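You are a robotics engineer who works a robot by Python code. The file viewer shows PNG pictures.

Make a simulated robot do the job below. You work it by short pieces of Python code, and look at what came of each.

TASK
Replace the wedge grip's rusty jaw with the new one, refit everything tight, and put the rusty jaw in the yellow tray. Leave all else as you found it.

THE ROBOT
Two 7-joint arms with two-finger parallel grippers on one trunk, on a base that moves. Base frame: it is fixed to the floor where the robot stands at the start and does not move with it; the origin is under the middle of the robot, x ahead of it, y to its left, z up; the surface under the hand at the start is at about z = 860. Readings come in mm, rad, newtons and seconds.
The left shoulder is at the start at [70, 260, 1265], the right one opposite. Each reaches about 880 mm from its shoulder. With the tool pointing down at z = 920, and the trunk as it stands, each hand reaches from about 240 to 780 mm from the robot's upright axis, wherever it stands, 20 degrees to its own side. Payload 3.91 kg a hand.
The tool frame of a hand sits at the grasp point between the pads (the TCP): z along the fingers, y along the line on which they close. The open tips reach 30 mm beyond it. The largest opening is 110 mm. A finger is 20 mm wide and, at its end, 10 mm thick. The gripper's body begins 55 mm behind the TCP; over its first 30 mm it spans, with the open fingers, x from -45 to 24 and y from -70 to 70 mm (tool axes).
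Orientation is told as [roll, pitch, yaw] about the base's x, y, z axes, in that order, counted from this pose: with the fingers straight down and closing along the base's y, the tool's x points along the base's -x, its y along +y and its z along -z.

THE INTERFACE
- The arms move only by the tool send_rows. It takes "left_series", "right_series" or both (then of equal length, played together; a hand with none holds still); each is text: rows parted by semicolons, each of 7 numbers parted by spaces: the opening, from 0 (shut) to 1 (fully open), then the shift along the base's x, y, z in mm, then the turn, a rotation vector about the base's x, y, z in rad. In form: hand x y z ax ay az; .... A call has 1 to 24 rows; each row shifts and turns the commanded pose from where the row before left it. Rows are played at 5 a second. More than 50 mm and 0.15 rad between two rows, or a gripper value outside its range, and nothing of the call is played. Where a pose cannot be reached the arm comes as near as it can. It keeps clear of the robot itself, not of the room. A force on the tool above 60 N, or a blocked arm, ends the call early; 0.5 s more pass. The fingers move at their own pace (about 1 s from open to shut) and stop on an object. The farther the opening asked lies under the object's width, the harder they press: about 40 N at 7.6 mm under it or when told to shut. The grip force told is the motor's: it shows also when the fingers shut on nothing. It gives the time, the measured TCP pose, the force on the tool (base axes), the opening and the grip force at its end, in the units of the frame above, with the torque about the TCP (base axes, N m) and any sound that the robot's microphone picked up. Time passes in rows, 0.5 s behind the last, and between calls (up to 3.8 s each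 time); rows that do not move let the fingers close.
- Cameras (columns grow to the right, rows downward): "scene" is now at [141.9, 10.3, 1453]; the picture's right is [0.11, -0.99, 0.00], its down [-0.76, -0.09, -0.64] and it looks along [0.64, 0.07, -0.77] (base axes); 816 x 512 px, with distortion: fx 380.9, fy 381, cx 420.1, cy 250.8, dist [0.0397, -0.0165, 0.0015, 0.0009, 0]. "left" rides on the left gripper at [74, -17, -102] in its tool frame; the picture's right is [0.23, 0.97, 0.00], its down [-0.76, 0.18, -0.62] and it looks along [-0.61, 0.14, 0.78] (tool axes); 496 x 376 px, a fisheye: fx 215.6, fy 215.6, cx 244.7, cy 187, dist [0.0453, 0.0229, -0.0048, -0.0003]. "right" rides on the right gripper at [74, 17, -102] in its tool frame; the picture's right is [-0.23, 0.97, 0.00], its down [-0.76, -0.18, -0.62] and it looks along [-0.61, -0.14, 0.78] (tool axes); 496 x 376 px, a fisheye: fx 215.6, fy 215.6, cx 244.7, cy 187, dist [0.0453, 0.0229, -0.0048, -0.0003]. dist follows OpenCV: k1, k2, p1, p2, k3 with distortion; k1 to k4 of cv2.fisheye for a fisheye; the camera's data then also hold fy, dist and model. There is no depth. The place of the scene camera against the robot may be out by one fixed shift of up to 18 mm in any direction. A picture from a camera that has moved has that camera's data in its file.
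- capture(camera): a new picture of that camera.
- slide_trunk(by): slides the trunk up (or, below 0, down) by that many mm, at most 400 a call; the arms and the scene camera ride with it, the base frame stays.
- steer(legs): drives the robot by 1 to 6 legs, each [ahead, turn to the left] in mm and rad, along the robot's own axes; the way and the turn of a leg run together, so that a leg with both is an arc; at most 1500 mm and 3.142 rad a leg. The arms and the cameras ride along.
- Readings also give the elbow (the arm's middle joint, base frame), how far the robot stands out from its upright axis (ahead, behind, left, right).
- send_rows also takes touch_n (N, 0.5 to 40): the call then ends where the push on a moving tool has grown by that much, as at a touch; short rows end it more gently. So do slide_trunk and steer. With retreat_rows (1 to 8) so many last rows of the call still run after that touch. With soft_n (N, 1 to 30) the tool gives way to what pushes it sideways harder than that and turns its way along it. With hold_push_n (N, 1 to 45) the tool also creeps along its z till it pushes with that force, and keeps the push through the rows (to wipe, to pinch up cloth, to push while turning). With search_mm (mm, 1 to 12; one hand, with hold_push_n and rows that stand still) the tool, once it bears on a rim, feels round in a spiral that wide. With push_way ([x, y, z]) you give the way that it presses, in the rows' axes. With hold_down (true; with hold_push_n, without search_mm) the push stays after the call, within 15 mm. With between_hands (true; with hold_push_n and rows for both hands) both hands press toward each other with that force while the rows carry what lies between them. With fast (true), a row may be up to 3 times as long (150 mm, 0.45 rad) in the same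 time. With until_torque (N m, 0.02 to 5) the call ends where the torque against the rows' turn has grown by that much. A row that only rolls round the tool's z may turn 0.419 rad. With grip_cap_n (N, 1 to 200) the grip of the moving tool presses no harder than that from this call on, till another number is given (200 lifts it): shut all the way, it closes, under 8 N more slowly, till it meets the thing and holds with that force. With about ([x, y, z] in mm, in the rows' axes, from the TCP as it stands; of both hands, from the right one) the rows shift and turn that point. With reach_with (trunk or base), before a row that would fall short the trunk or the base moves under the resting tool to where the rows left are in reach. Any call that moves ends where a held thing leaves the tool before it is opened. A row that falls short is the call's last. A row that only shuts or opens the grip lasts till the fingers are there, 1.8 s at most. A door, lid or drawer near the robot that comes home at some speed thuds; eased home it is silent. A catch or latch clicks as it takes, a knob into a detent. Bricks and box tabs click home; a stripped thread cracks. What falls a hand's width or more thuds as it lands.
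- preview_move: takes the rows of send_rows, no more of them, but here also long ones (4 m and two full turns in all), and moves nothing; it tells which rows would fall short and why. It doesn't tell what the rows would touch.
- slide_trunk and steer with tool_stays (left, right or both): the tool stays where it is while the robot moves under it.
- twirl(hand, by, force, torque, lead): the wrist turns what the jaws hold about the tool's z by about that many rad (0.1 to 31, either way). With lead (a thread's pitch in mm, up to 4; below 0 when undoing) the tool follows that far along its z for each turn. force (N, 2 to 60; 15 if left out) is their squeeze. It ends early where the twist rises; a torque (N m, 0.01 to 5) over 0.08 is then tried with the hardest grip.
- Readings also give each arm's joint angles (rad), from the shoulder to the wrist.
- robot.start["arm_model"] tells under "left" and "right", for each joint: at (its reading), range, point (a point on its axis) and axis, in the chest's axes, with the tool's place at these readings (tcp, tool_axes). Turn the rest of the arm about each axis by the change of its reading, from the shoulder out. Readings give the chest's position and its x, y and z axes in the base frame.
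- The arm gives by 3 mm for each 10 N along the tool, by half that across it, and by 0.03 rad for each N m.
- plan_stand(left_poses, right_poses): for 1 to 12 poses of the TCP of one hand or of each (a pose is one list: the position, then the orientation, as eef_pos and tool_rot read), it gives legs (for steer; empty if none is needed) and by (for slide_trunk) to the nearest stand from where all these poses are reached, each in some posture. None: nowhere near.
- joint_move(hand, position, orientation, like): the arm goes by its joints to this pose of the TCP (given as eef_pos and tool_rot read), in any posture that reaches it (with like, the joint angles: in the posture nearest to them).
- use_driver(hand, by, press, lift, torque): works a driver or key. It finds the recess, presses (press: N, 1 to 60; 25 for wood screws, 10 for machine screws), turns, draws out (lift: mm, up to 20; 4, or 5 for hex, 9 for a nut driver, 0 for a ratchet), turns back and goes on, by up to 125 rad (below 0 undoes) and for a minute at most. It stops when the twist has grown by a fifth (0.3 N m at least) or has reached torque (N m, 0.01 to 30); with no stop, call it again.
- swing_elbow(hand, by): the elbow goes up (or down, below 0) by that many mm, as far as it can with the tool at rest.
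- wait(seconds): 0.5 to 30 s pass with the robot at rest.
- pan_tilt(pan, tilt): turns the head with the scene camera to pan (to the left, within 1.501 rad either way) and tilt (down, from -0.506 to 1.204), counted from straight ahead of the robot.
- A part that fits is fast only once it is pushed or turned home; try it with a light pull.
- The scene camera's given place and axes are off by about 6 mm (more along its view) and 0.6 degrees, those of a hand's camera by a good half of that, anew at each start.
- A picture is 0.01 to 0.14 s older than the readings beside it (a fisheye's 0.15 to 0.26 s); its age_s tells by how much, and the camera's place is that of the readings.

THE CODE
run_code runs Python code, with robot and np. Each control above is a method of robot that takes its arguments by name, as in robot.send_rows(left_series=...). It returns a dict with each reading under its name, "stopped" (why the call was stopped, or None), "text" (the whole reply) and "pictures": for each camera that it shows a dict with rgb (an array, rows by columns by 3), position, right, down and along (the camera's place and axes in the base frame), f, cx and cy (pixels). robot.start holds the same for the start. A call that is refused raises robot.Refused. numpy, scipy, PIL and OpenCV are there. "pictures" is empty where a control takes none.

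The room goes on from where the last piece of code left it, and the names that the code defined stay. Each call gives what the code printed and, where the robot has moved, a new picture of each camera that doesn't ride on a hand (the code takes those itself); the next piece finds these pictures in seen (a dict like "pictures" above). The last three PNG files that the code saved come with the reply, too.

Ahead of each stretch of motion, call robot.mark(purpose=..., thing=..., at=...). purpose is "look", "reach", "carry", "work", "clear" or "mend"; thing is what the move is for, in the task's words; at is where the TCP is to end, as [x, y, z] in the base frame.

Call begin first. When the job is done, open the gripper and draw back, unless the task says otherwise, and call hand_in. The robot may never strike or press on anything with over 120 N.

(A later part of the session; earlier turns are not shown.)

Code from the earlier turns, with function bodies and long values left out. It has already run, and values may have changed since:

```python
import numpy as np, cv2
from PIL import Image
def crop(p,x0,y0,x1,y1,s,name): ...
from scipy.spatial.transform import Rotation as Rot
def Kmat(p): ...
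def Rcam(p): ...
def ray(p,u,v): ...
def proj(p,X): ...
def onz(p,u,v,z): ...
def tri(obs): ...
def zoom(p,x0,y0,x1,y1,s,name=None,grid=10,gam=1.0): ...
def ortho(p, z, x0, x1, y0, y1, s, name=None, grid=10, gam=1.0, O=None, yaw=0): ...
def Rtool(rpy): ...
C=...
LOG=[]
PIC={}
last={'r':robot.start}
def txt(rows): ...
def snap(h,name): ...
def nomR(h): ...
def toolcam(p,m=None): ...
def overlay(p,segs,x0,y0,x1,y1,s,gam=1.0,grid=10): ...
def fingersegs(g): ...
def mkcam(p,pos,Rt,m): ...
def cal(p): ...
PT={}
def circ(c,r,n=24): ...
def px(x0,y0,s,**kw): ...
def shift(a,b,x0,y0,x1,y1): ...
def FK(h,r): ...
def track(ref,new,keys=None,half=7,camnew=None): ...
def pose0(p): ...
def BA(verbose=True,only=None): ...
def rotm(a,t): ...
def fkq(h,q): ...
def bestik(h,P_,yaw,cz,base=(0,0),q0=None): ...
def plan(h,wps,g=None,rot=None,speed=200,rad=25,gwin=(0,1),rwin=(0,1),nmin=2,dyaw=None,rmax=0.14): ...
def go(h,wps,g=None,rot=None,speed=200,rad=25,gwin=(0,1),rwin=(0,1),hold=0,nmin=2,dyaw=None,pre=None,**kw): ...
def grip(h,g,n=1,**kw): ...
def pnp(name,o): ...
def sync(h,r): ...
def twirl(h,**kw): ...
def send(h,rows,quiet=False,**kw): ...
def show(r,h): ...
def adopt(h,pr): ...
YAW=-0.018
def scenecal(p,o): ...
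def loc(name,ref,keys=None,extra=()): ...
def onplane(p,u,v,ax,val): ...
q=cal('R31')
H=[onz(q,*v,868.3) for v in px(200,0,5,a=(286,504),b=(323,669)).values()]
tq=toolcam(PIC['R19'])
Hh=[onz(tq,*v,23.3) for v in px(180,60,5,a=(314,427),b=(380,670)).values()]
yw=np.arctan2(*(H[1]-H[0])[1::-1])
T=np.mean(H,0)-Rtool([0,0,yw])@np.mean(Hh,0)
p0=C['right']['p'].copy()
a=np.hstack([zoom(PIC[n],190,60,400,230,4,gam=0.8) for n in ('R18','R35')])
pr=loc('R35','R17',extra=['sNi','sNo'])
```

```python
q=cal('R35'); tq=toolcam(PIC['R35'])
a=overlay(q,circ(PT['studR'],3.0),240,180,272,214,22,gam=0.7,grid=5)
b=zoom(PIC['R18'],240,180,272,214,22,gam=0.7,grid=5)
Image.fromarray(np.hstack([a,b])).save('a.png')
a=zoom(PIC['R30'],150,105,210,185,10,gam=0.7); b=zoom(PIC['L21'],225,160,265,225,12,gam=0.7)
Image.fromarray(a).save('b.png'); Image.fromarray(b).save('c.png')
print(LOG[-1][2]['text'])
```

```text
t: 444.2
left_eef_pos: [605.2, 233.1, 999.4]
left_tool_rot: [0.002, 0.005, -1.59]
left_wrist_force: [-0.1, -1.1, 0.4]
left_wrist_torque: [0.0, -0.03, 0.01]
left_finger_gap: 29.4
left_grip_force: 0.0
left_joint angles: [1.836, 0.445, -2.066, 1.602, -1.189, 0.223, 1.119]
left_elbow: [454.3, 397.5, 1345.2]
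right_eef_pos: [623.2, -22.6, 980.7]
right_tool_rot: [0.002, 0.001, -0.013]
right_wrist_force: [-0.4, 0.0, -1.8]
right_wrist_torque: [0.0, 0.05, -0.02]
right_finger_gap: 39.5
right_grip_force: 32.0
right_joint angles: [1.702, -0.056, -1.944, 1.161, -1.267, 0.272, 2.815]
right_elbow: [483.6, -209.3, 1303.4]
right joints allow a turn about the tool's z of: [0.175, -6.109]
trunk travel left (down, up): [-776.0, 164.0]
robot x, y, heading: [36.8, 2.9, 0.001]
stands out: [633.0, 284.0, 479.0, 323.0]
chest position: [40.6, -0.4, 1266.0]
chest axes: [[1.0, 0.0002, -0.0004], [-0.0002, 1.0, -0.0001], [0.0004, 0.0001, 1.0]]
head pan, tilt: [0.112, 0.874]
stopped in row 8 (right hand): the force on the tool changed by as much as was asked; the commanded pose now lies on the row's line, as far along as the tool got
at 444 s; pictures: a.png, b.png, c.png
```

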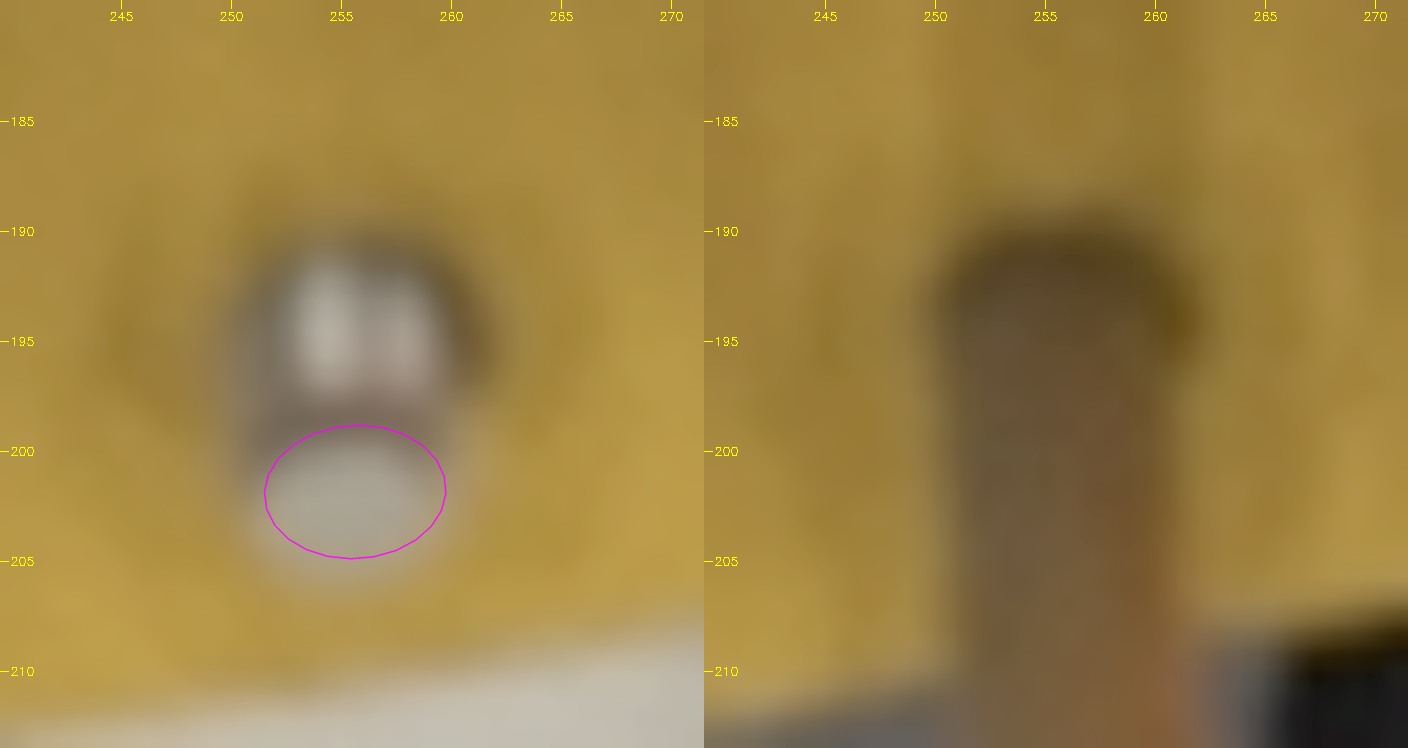

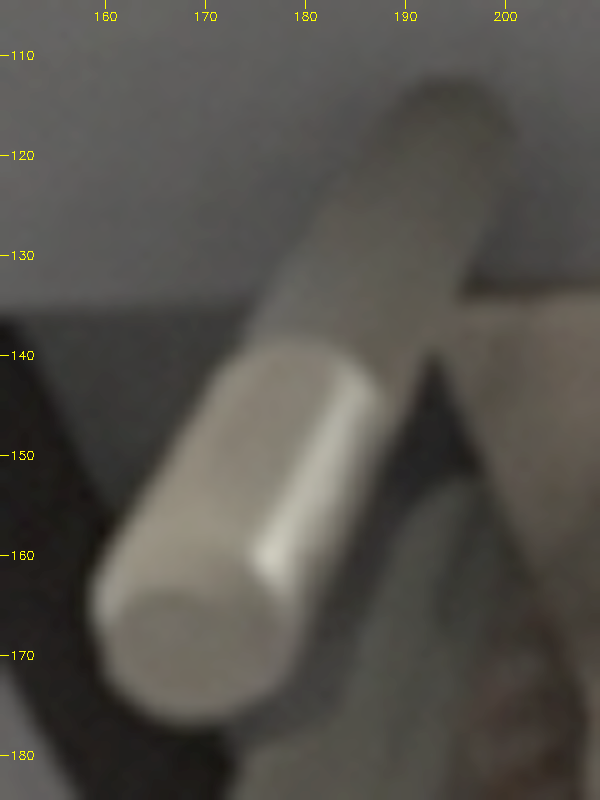

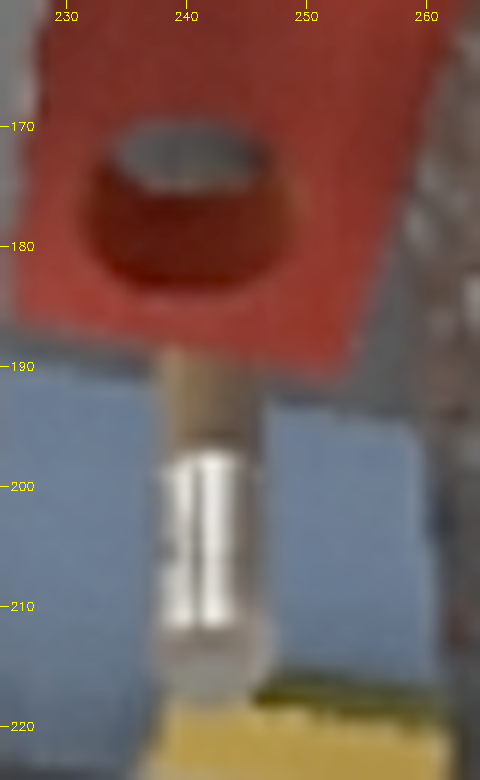

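```python
hole=onz(tq,255.9,194.9,22.6); print(np.round(hole,2),proj(tq,[hole[0],hole[1],15.6]), np.round(onz(tq,255.3,202.3,15.6),2))
p0=C['right']['p'].copy()
rows=[np.r_[0,0.6,-0.4,0.4,0,0.001,-0.005]]+plan('right',[[p0[0],p0[1],942]],speed=30)
r=send('right',rows,touch_n=6)
p=snap('right','R36'); a=np.hstack([zoom(PIC[n],190,60,400,230,4,gam=0.8) for n in ('R18','R36')]); Image.fromarray(a).save('a.png')
pr=loc('R36','R17',extra=['sNi','sNo'])
```

```text
[-30.97  -0.06  22.6 ] [[256.27109043 201.20142564]] [-31.86  -0.96  15.6 ]
right t 445.6 STOP stopped in row 4 (right hand): the force on the tool changed by as much as was asked; the  pos [623.2, -22.5, 980.7] fk [621.7 -22.6 979.8] cmd [623.1 -24.2 980.9] rot [0.004, 0.004, -0.019] F [-3.8, 1.0, -0.6] Fm None T [0.02, 0.07, 0.02] gap 39.5 gf 32.1
pnp R36 10 tcp [622.4 -23.6 981. ] rot [ 0.0027  0.0001 -0.0197] cmd [623.1 -24.2 980.9] rms 0.25
at 446 s; pictures: scene, a.png
```

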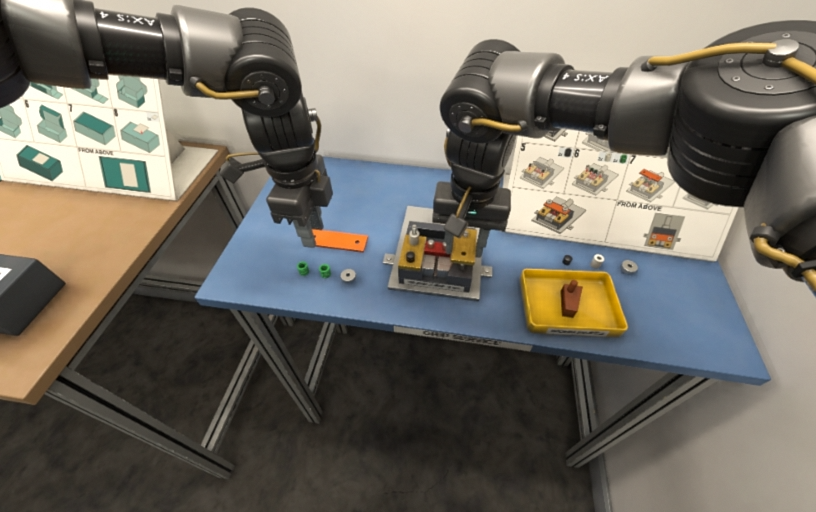

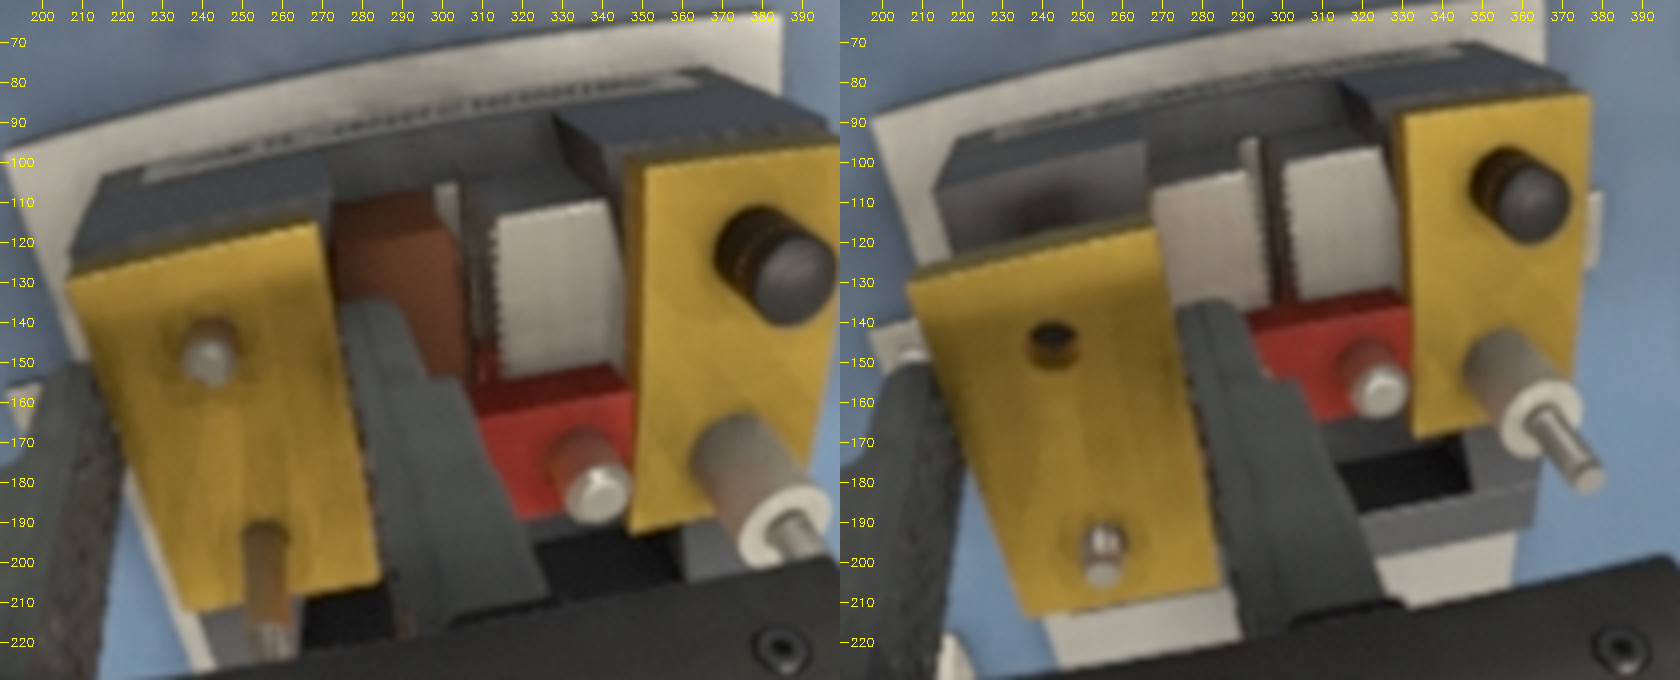

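```python
r=robot.wait(seconds=0.6); last['r']=r; show(r,'right')
p=snap('right','R37'); pr=loc('R37','R17',extra=['sNi','sNo'])
Image.fromarray(np.hstack([zoom(PIC[n],240,180,272,214,15,gam=0.7,grid=5) for n in ('R18','R35','R37')])).save('a.png')
```

```text
right t 446.2  pos [623.2, -22.5, 980.7] fk [621.9 -22.7 979.7] cmd [623.1 -24.2 980.9] rot [0.004, 0.004, -0.019] F [-4.1, 1.6, -0.5] Fm [-3.7, 0.85, 0.23] T [0.03, 0.04, 0.0] gap 39.5 gf 31.8
pnp R37 10 tcp [622.4 -23.6 981. ] rot [ 0.0029  0.0006 -0.0196] cmd [623.1 -24.2 980.9] rms 0.26
at 446 s; pictures: scene, a.png
```

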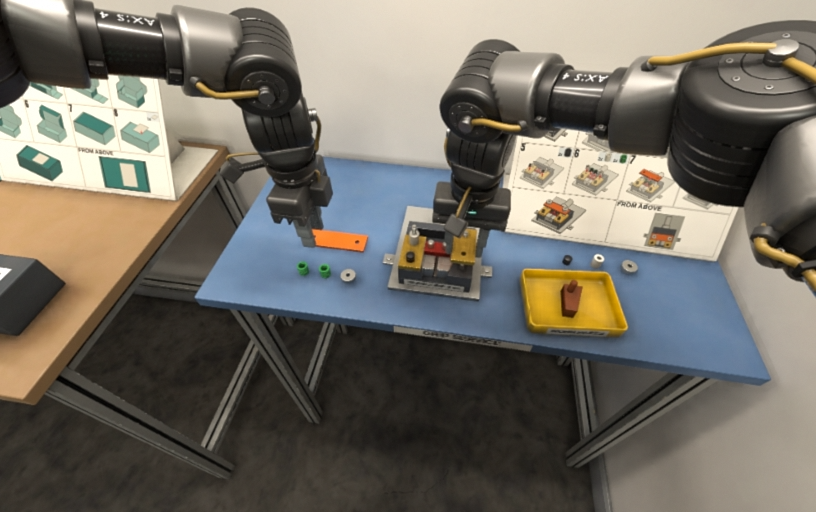

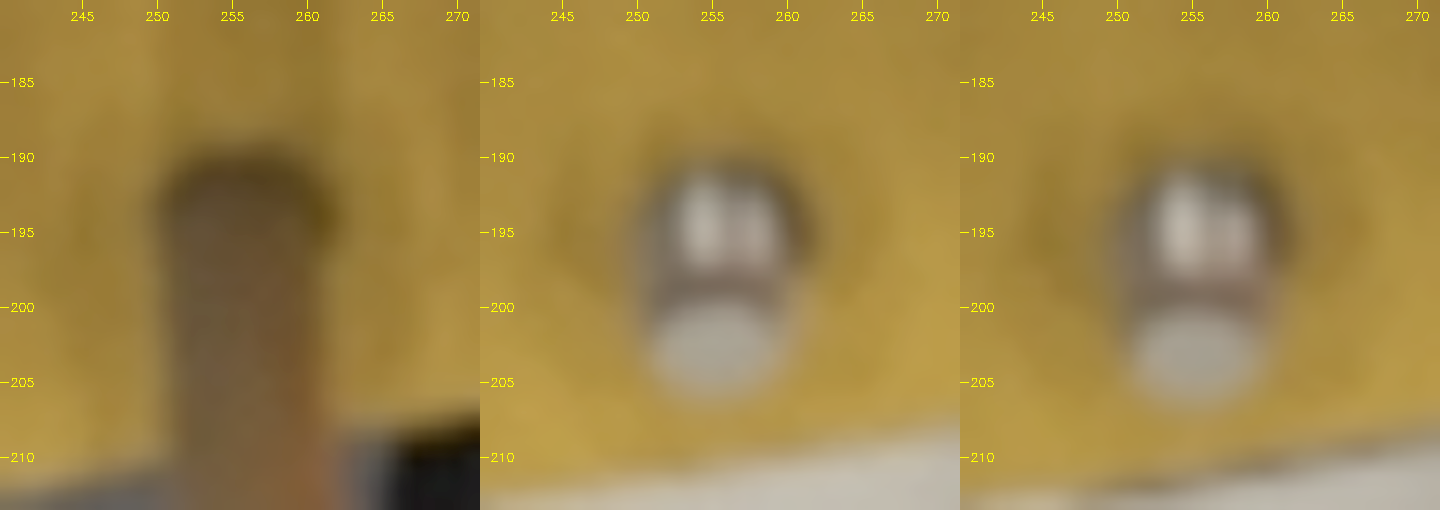

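```python
robot.mark(purpose='mend',thing='right yellow plate: centre it on the stud, where it caught',at=[622.4,-24.3,946])
C['right']['p']=np.array([623.7,-24.6,980.9])
r=send('right',[np.r_[0,-0.5,0.0,0.8,0,0,0],np.r_[0,-0.7,0.0,0.7,0,0,0],np.r_[0,np.zeros(6)],np.r_[0,np.zeros(6)],np.r_[0,np.zeros(6)]])
p=snap('right','R38'); pr=loc('R38','R17',extra=['sNi','sNo'])
Image.fromarray(np.hstack([zoom(PIC[n],240,180,272,214,15,gam=0.7,grid=5) for n in ('R18','R37','R38')])).save('a.png')
```

```text
right t 447.2  pos [623.1, -23.7, 980.4] fk [622.9 -23.3 981.1] cmd [622.5 -24.6 982.4] rot [0.004, 0.004, -0.02] F [-1.3, -0.4, -2.2] Fm [-0.75, 0.1, -2.16] T [-0.01, 0.05, -0.02] gap 39.5 gf 31.7
pnp R38 10 tcp [622.5 -24.6 982. ] rot [ 0.003  -0.     -0.0205] cmd [622.5 -24.6 982.4] rms 0.24
at 447 s; pictures: scene, a.png
```

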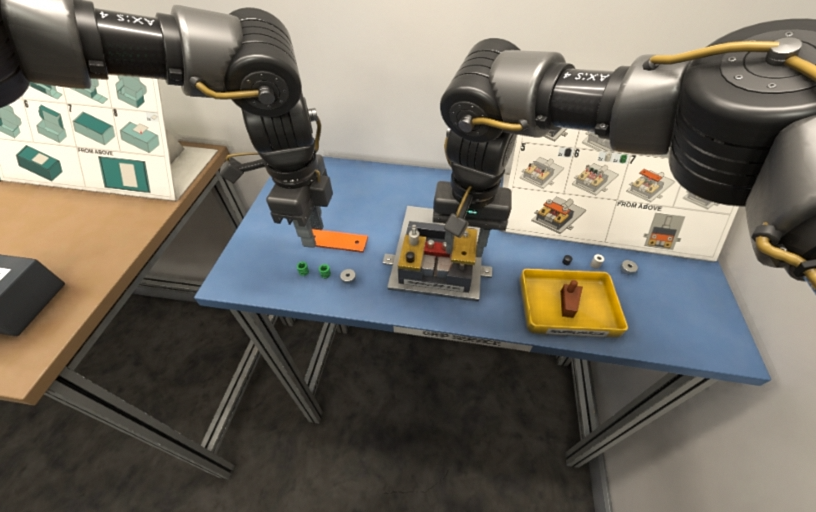

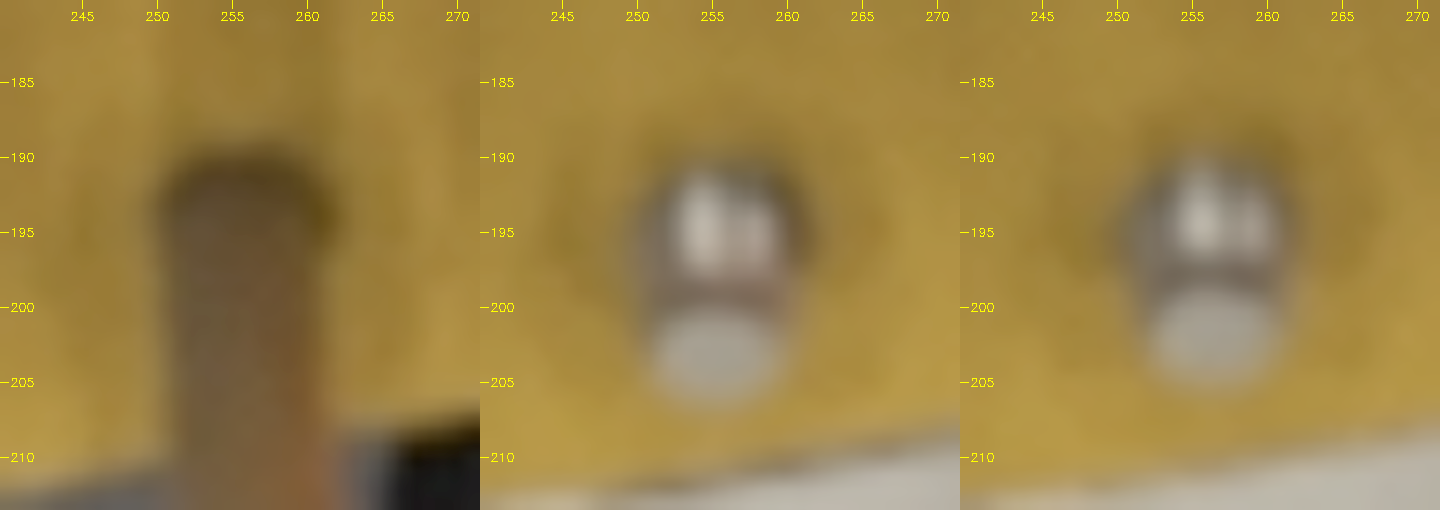

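```python
robot.mark(purpose='carry',thing='right yellow plate, onto its stud and pin',at=[622.5,-24.4,946])
r=go('right',[[622.3,-24.5,981.6],[622.5,-24.3,942]],rad=0.3,speed=25,touch_n=6)
p=snap('right','R39'); a=np.hstack([zoom(PIC[n],190,60,400,230,4,gam=0.8) for n in ('R18','R39')]); Image.fromarray(a).save('a.png')
pr=loc('R39','R17',extra=['sNi','sNo'])
```

```text
right t 448.5 STOP stopped in row 4 (right hand): the force on the tool changed by as much as was asked; the  pos [622.4, -23.0, 981.0] fk [622.6 -22.2 979.9] cmd [622.3 -24.5 980.5] rot [0.004, 0.004, -0.02] F [-0.3, -0.3, -1.6] Fm None T [0.0, 0.05, 0.02] gap 39.5 gf 31.5
pnp R39 10 tcp [622.5 -24.3 980.9] rot [ 0.0028 -0.0003 -0.0205] cmd [622.3 -24.5 980.5] rms 0.25
at 448 s; pictures: scene, a.png
```

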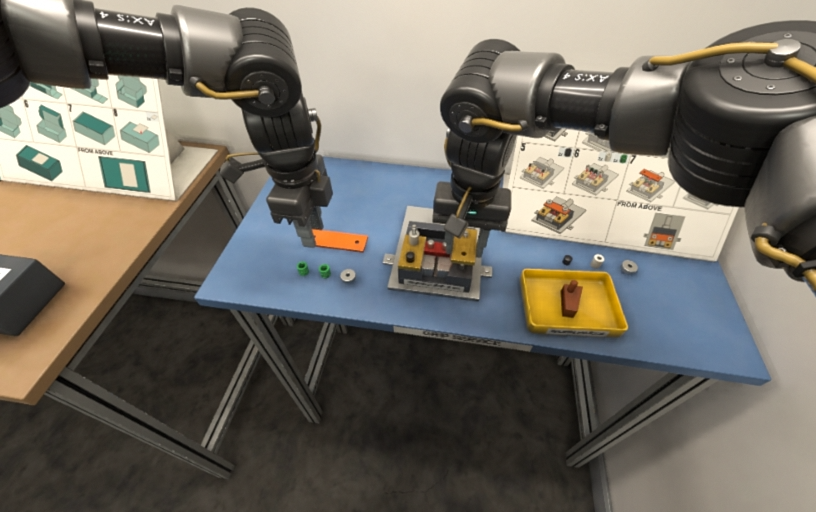

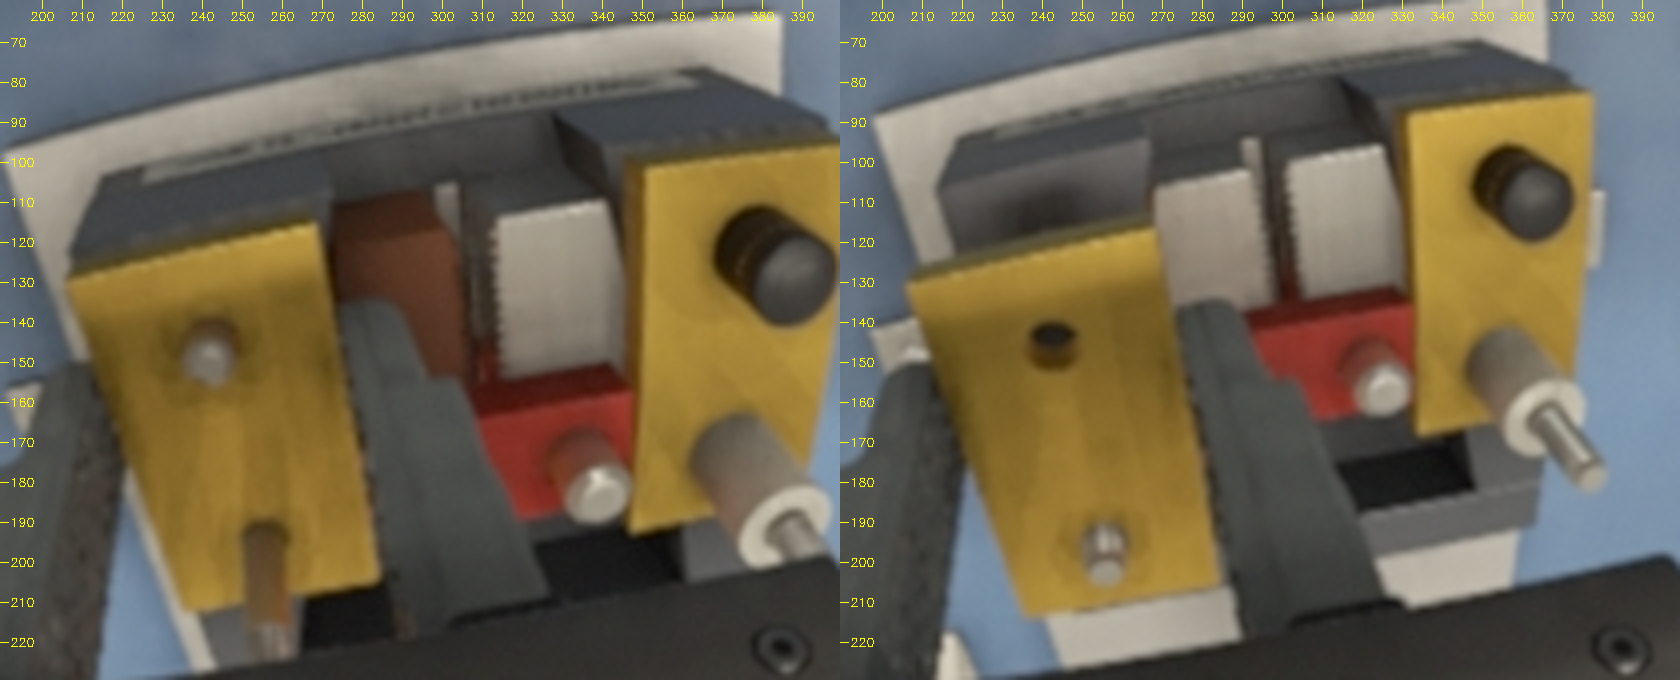

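```python
robot.mark(purpose='work',thing='right yellow plate: feel it past the catch on the stud',at=[622,-24.3,946])
r=send('right',[np.r_[0,-0.3,0,0.5,0,0,0],np.r_[0,-0.4,0,0.3,0,0,0]],quiet=True)
r=send('right',[np.r_[0,np.zeros(6)]]*3,hold_push_n=7,search_mm=1.5)
print(r['text'].split('\n')[-3:])
p=snap('right','R40'); a=np.hstack([zoom(PIC[n],190,60,400,230,4,gam=0.8) for n in ('R18','R40')]); Image.fromarray(a).save('a.png')
pr=loc('R40','R17',extra=['sNi','sNo'])
```

```text
right t 468.6  pos [621.8, -24.4, 944.9] fk [621.9 -23.1 945.3] cmd [621.8 -23.7 945.1] rot [-0.001, 0.004, -0.016] F [0.8, -1.2, 4.7] Fm [0.01, -1.6, 3.86] T [-0.01, 0.15, 0.04] gap 39.5 gf 32.0
    the right tool went since the first touch: [0.2, 0.2, -0.3]
['chest position: [39.3, 0.9, 1265.6]', 'chest axes: [[1.0, 0.0003, 0.0], [-0.0003, 1.0, -0.0002], [0.0, 0.0002, 1.0]]', 'head pan, tilt: [0.112, 0.874]']
pnp R40 7 tcp [623.  -24.2 945.7] rot [ 0.0001  0.0047 -0.025 ] cmd [621.8 -23.7 945.1] rms 0.18
at 469 s; pictures: scene, a.png
```

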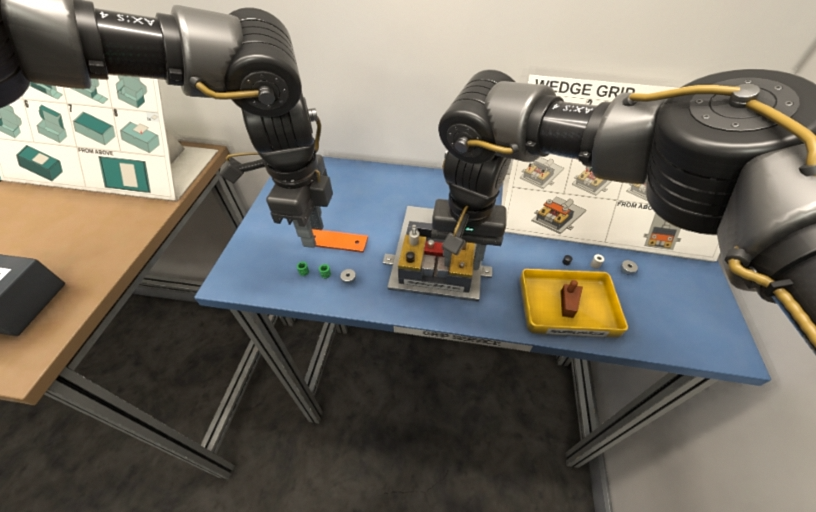

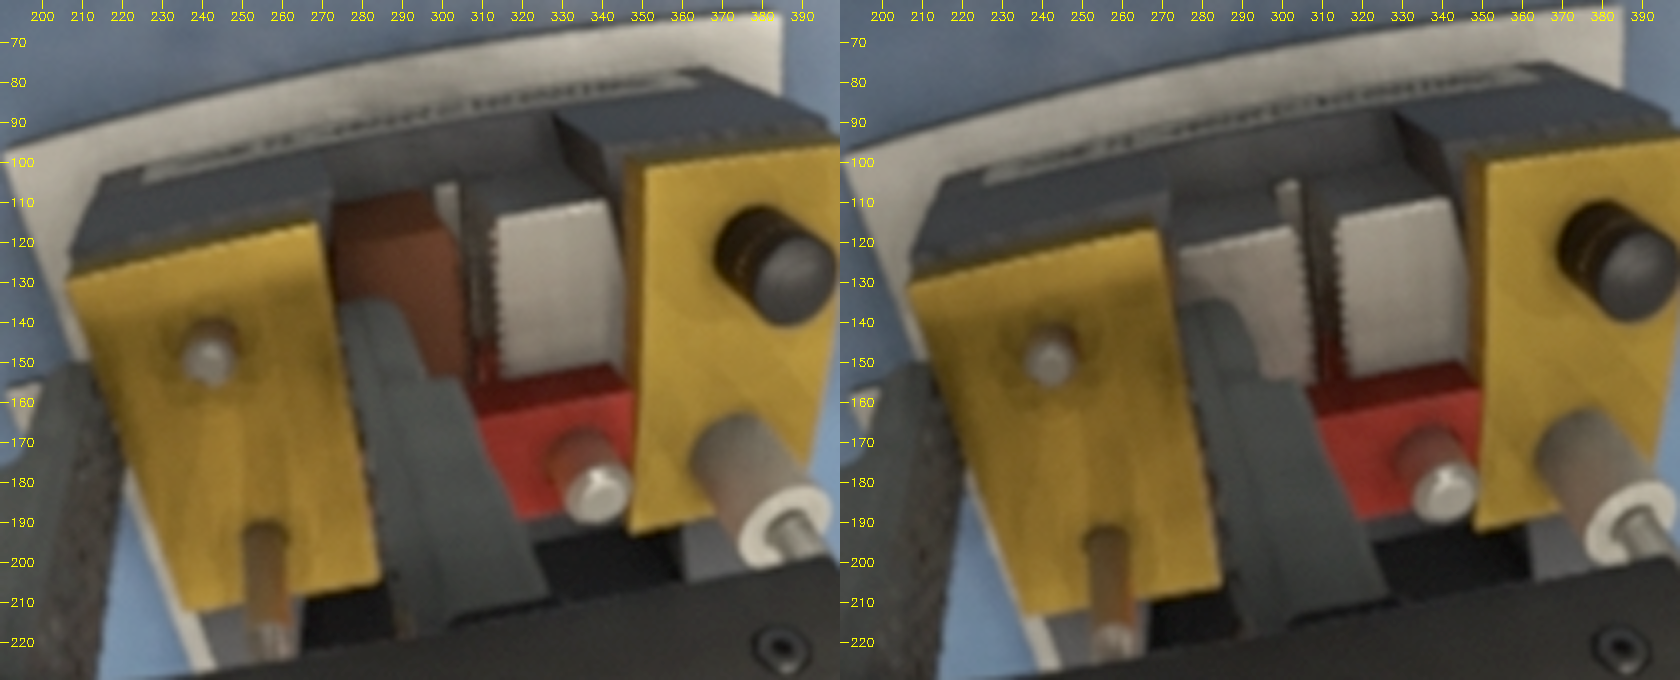

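```python
robot.mark(purpose='clear',thing='right yellow plate',at=[622,-24,1000])
C['right']['p']=np.array([622.6,-24.0,944.2])
r=send('right',[np.r_[48/110,np.zeros(6)]],quiet=True)
robot.mark(purpose='reach',thing='right black cap',at=[699.5,-231.5,891])
r=go('right',[[622.6,-24,1015],[699.5,-231.5,1000],[699.5,-231.5,925]],g=26,rot=[0,0,YAW],gwin=(0.3,0.8),rad=[20,50],hold=2)
p=snap('right','R41'); zoom(p,100,90,320,210,6,'a.png',gam=0.7)
q=cal('R41')
```

```text
right t 473.3  pos [699.4, -229.7, 922.7] fk [ 699.4 -231.   922.3] cmd [ 699.5 -231.5  925. ] rot [-0.003, 0.001, -0.017] F [0.5, 0.4, 0.8] Fm [-0.1, -0.03, -0.05] T [-0.01, 0.01, -0.03] gap 26.5 gf 0.1
at 473 s; pictures: scene, a.png
```

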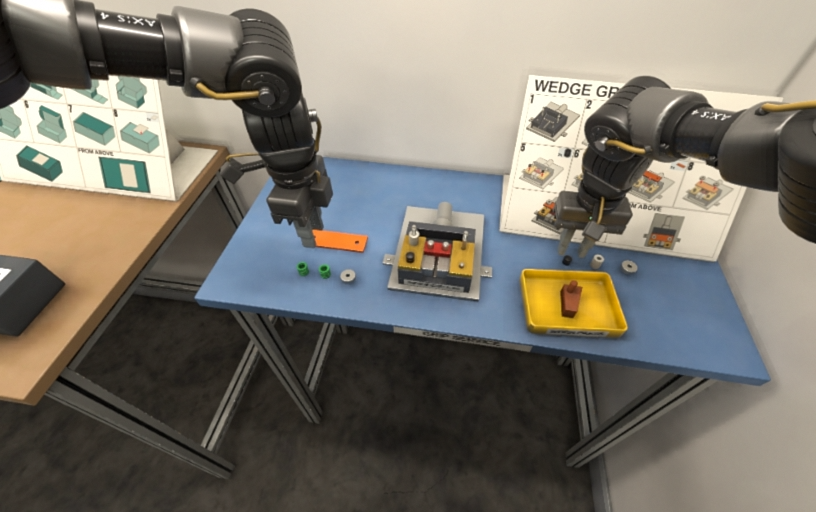

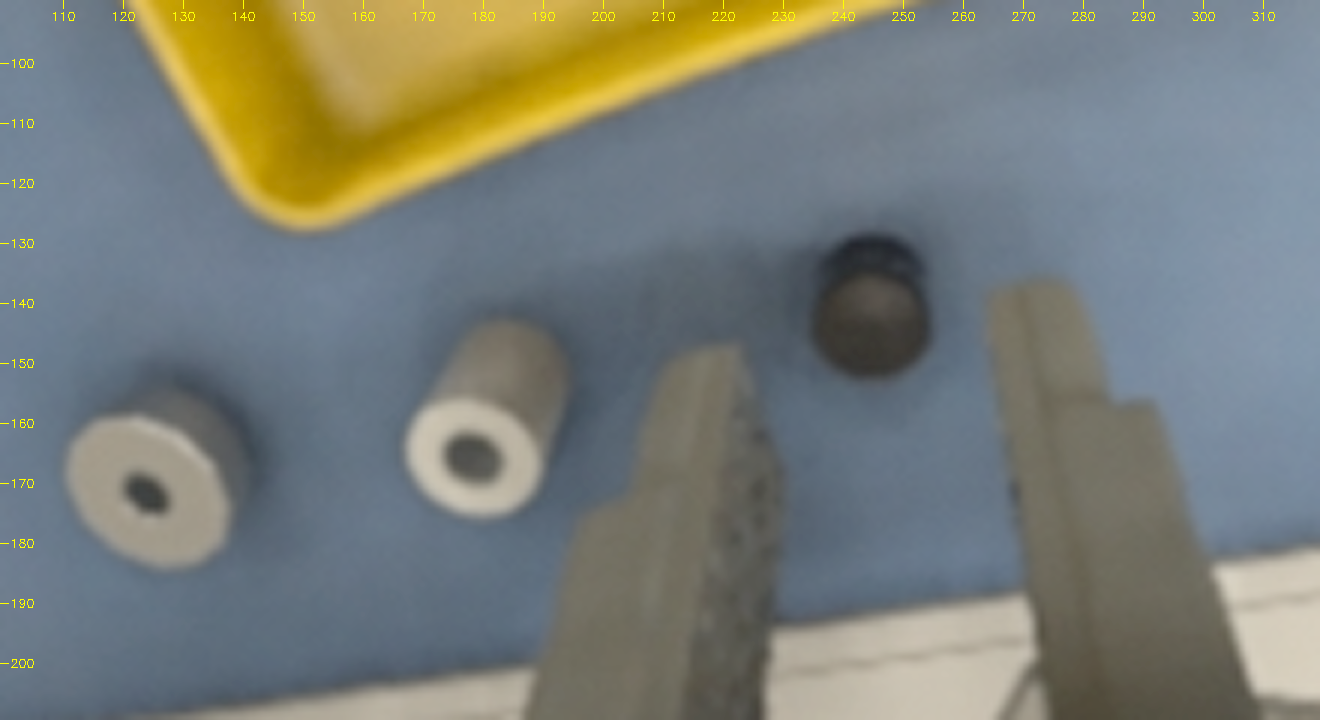

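```python
def meas(h,r=None):
    r=r or last['r']; return 0.5*np.array(r[h+'_eef_pos'],float)+0.5*FK(h,r)[0]
m=meas('right'); C['right']['p']=m.copy()
tq=toolcam(PIC['R41']); ref=onz(toolcam(PIC['R16']),246.3,164.7,17.0); print('ref',ref)
c=onz(tq,244.7,143.8,m[2]-873.3); print(c)
d=Rtool([0,0,YAW])@np.array([c[0],c[1],0]); T=m+d; print(T)
print('spacer',m+Rtool([0,0,YAW])@onz(tq,178.3,165.8,m[2]-882.6),'nut',m+Rtool([0,0,YAW])@onz(tq,123.8,171.7,m[2]-874.2))
r=go('right',[[T[0],T[1],912],[T[0],T[1],891.3]],rad=5,speed=70,hold=0)
r=grip('right',0,n=3,grip_cap_n=25)
p=snap('right','R42'); Image.fromarray(np.hstack([zoom(PIC[n],225,130,270,190,9,gam=0.6) for n in ('R14','R16','R42')])).save('a.png')
```

```text
ref [ 0.08967152 -0.18599103 17.        ]
[-1.02754436 -1.55271607 49.18080508]
[ 700.37695139 -231.9387706   922.48080508]
spacer [ 700.57676849 -286.05491189  882.6       ] nut [ 696.25716746 -344.27268845  874.2       ]
right t 474.5  pos [700.5, -232.4, 892.3] fk [ 699.8 -233.1  891.3] cmd [ 700.4 -231.9  891.3] rot [-0.003, 0.001, -0.017] F [0.8, -0.3, 0.3] Fm None T [-0.04, -0.02, -0.03] gap 26.5 gf 0.0
right t 475.8  pos [700.0, -232.4, 892.6] fk [ 699.2 -231.9  891.4] cmd [ 700.4 -231.9  891.3] rot [-0.003, 0.001, -0.017] F [0.4, -0.5, -0.4] Fm [0.01, -0.12, -0.1] T [0.01, 0.02, 0.03] gap 14.8 gf 23.8
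at 476 s; pictures: scene, a.png
```

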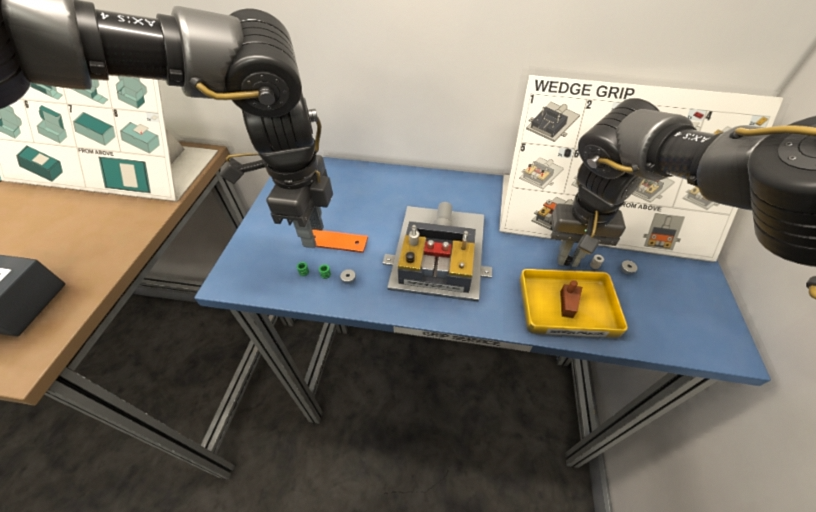

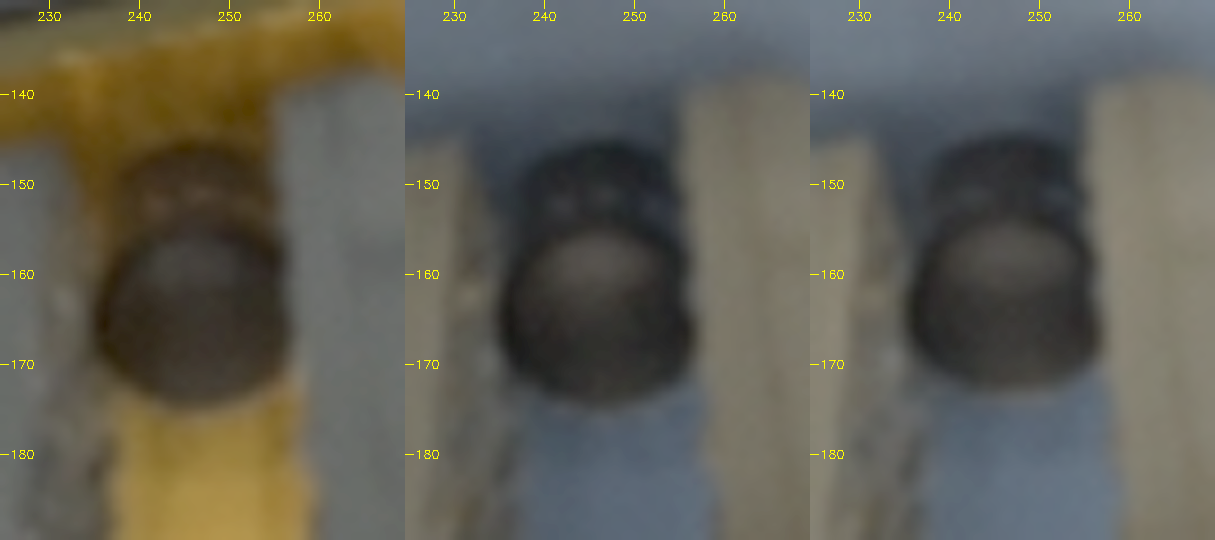

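```python
robot.mark(purpose='carry',thing='right black cap, onto its pin',at=[611.9,-24.1,955])
p0=C['right']['p'].copy()
r=go('right',[[p0[0],p0[1],985],[611.9,-45,998],[611.9,-24.1,972]],rot=[0,0,YAW],rad=[45,14],speed=180,hold=2)
p=snap('right','R43'); a=np.hstack([zoom(PIC[n],200,80,390,230,4,gam=0.8) for n in ('R15','R43')]); Image.fromarray(a).save('a.png')
pr=loc('R43','R17',extra=['sNi','sNo','yRo','yRi'])
pr14=loc('R14','R17',extra=['sNi','sNo','yRo','yRi'])
```

```text
right t 478.9  pos [612.8, -24.9, 973.5] fk [610.6 -24.4 973.2] cmd [611.9 -24.1 972. ] rot [0.005, 0.003, -0.016] F [0.9, 0.3, 0.2] Fm [0.04, 0.2, -0.15] T [0.0, 0.01, -0.02] gap 14.8 gf 24.4
pnp R43 9 tcp [611.1 -25.4 974.7] rot [ 0.002   0.0011 -0.017 ] cmd [611.9 -24.1 972. ] rms 0.25
pnp R14 7 tcp [611.3 -23.9 954. ] rot [ 0.0021 -0.0008 -0.02  ] cmd [611.9 -24.1 955. ] rms 0.49
at 479 s; pictures: scene, a.png
```

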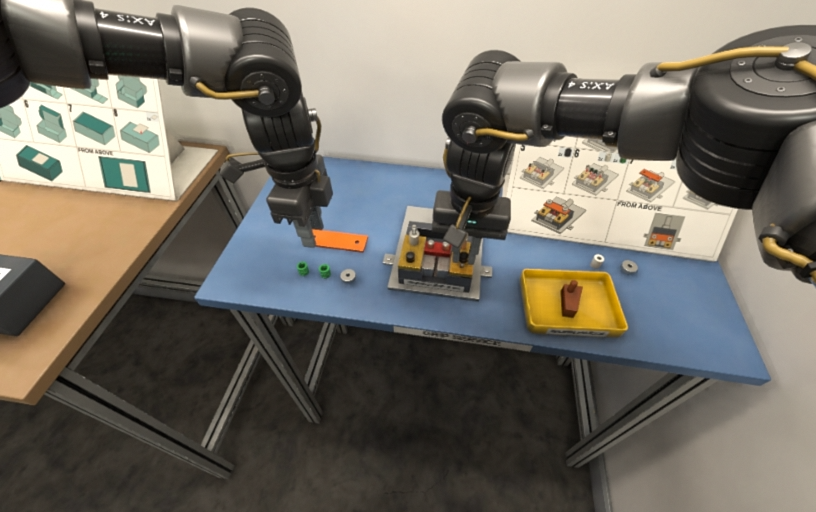

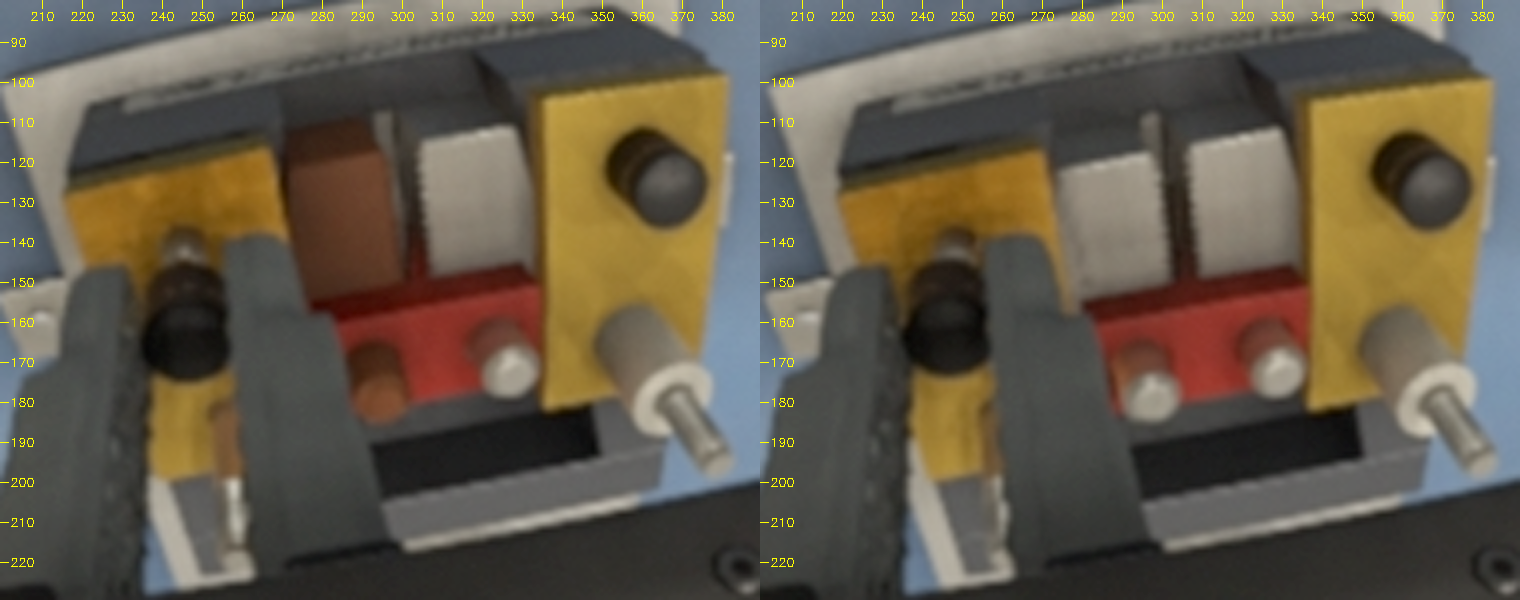

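```python
adopt('right',pr)
robot.mark(purpose='work',thing='press the right black cap home on its pin',at=[611.7,-24.1,955])
r=go('right',[[611.7,-24.1,970],[611.7,-24.1,949]],rot=[0,0,YAW],rwin=(0,0.25),rad=1.5,speed=16,touch_n=16)
p=snap('right','R44'); a=np.hstack([zoom(PIC[n],200,80,400,230,4,gam=0.7) for n in ('R14','R44')]); Image.fromarray(a).save('a.png')
pr=loc('R44','R17',extra=['sNi','sNo','yRo','yRi'])
```

```text
right t 481.8 STOP stopped in row 12 (right hand): the force on the tool changed by as much as was asked; the pos [612.2, -22.9, 957.0] fk [610.5 -23.3 956.6] cmd [611.7 -24.1 956.8] rot [-0.002, 0.002, -0.016] F [-2.6, -1.0, 2.1] Fm None T [-0.04, 0.04, 0.0] gap 14.8 gf 24.4
    heard: snap
pnp R44 8 tcp [610.5 -23.8 956.4] rot [-0.0041  0.001  -0.0154] cmd [611.7 -24.1 956.8] rms 0.46
at 482 s; pictures: scene, a.png
```

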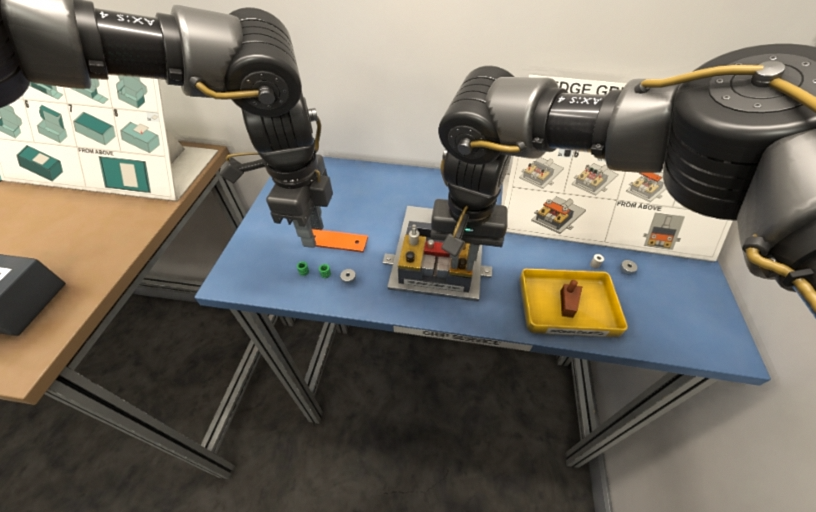

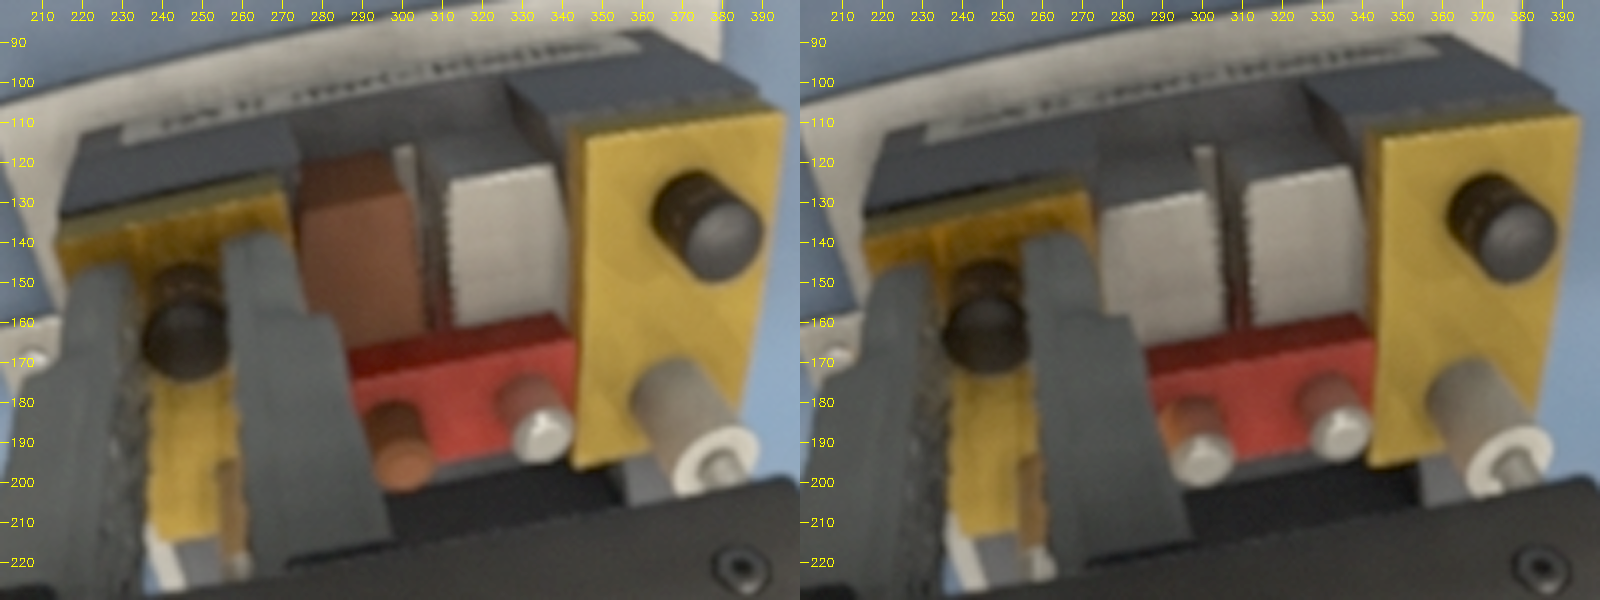

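```python
robot.mark(purpose='work',thing='check the right black cap with a light pull',at=[611.4,-24.1,958])
r=send('right',[np.r_[0,-0.3,-0.1,0.7,0,0,0],np.r_[0,0,0,0.7,0,0,0]]+[np.r_[0,np.zeros(6)]]*3)
p=snap('right','R45'); pr=loc('R45','R17',extra=['sNi','sNo','yRo','yRi'])
```

```text
right t 482.8  pos [612.2, -22.9, 957.0] fk [610.1 -23.9 955.8] cmd [611.4 -24.2 958.2] rot [-0.002, 0.004, -0.016] F [-2.6, -0.9, -1.1] Fm [-2.91, -0.91, -0.57] T [-0.01, 0.06, 0.0] gap 14.8 gf 23.6
pnp R45 8 tcp [610.6 -23.8 956.5] rot [-0.0038  0.0018 -0.0149] cmd [611.4 -24.2 958.2] rms 0.47
at 483 s; pictures: scene
```

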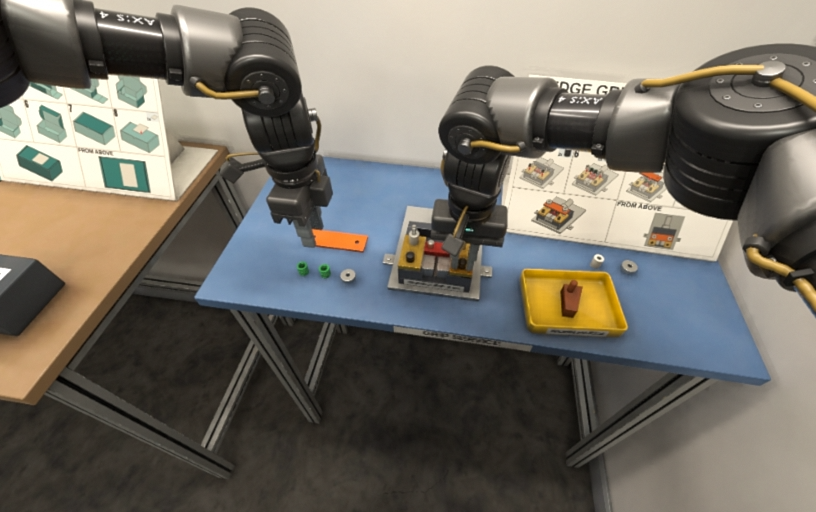

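```python
r=send('right',[np.r_[0,-0.3,0,0.55,0,0,0],np.r_[0,0,0,0.55,0,0,0]]+[np.r_[0,np.zeros(6)]]*3)
p=snap('right','R46'); pr=loc('R46','R17',extra=['sNi','sNo','yRo','yRi'])
```

```text
right t 483.9  pos [612.2, -22.9, 957.0] fk [610.2 -23.9 957.1] cmd [611.1 -24.2 959.3] rot [-0.002, 0.004, -0.016] F [-1.7, -1.0, -5.0] Fm [-1.64, -0.08, -4.86] T [0.01, 0.04, -0.02] gap 14.8 gf 24.2
pnp R46 8 tcp [610.6 -23.8 956.5] rot [-0.0032  0.0014 -0.0147] cmd [611.1 -24.2 959.3] rms 0.46
at 484 s; pictures: scene
```

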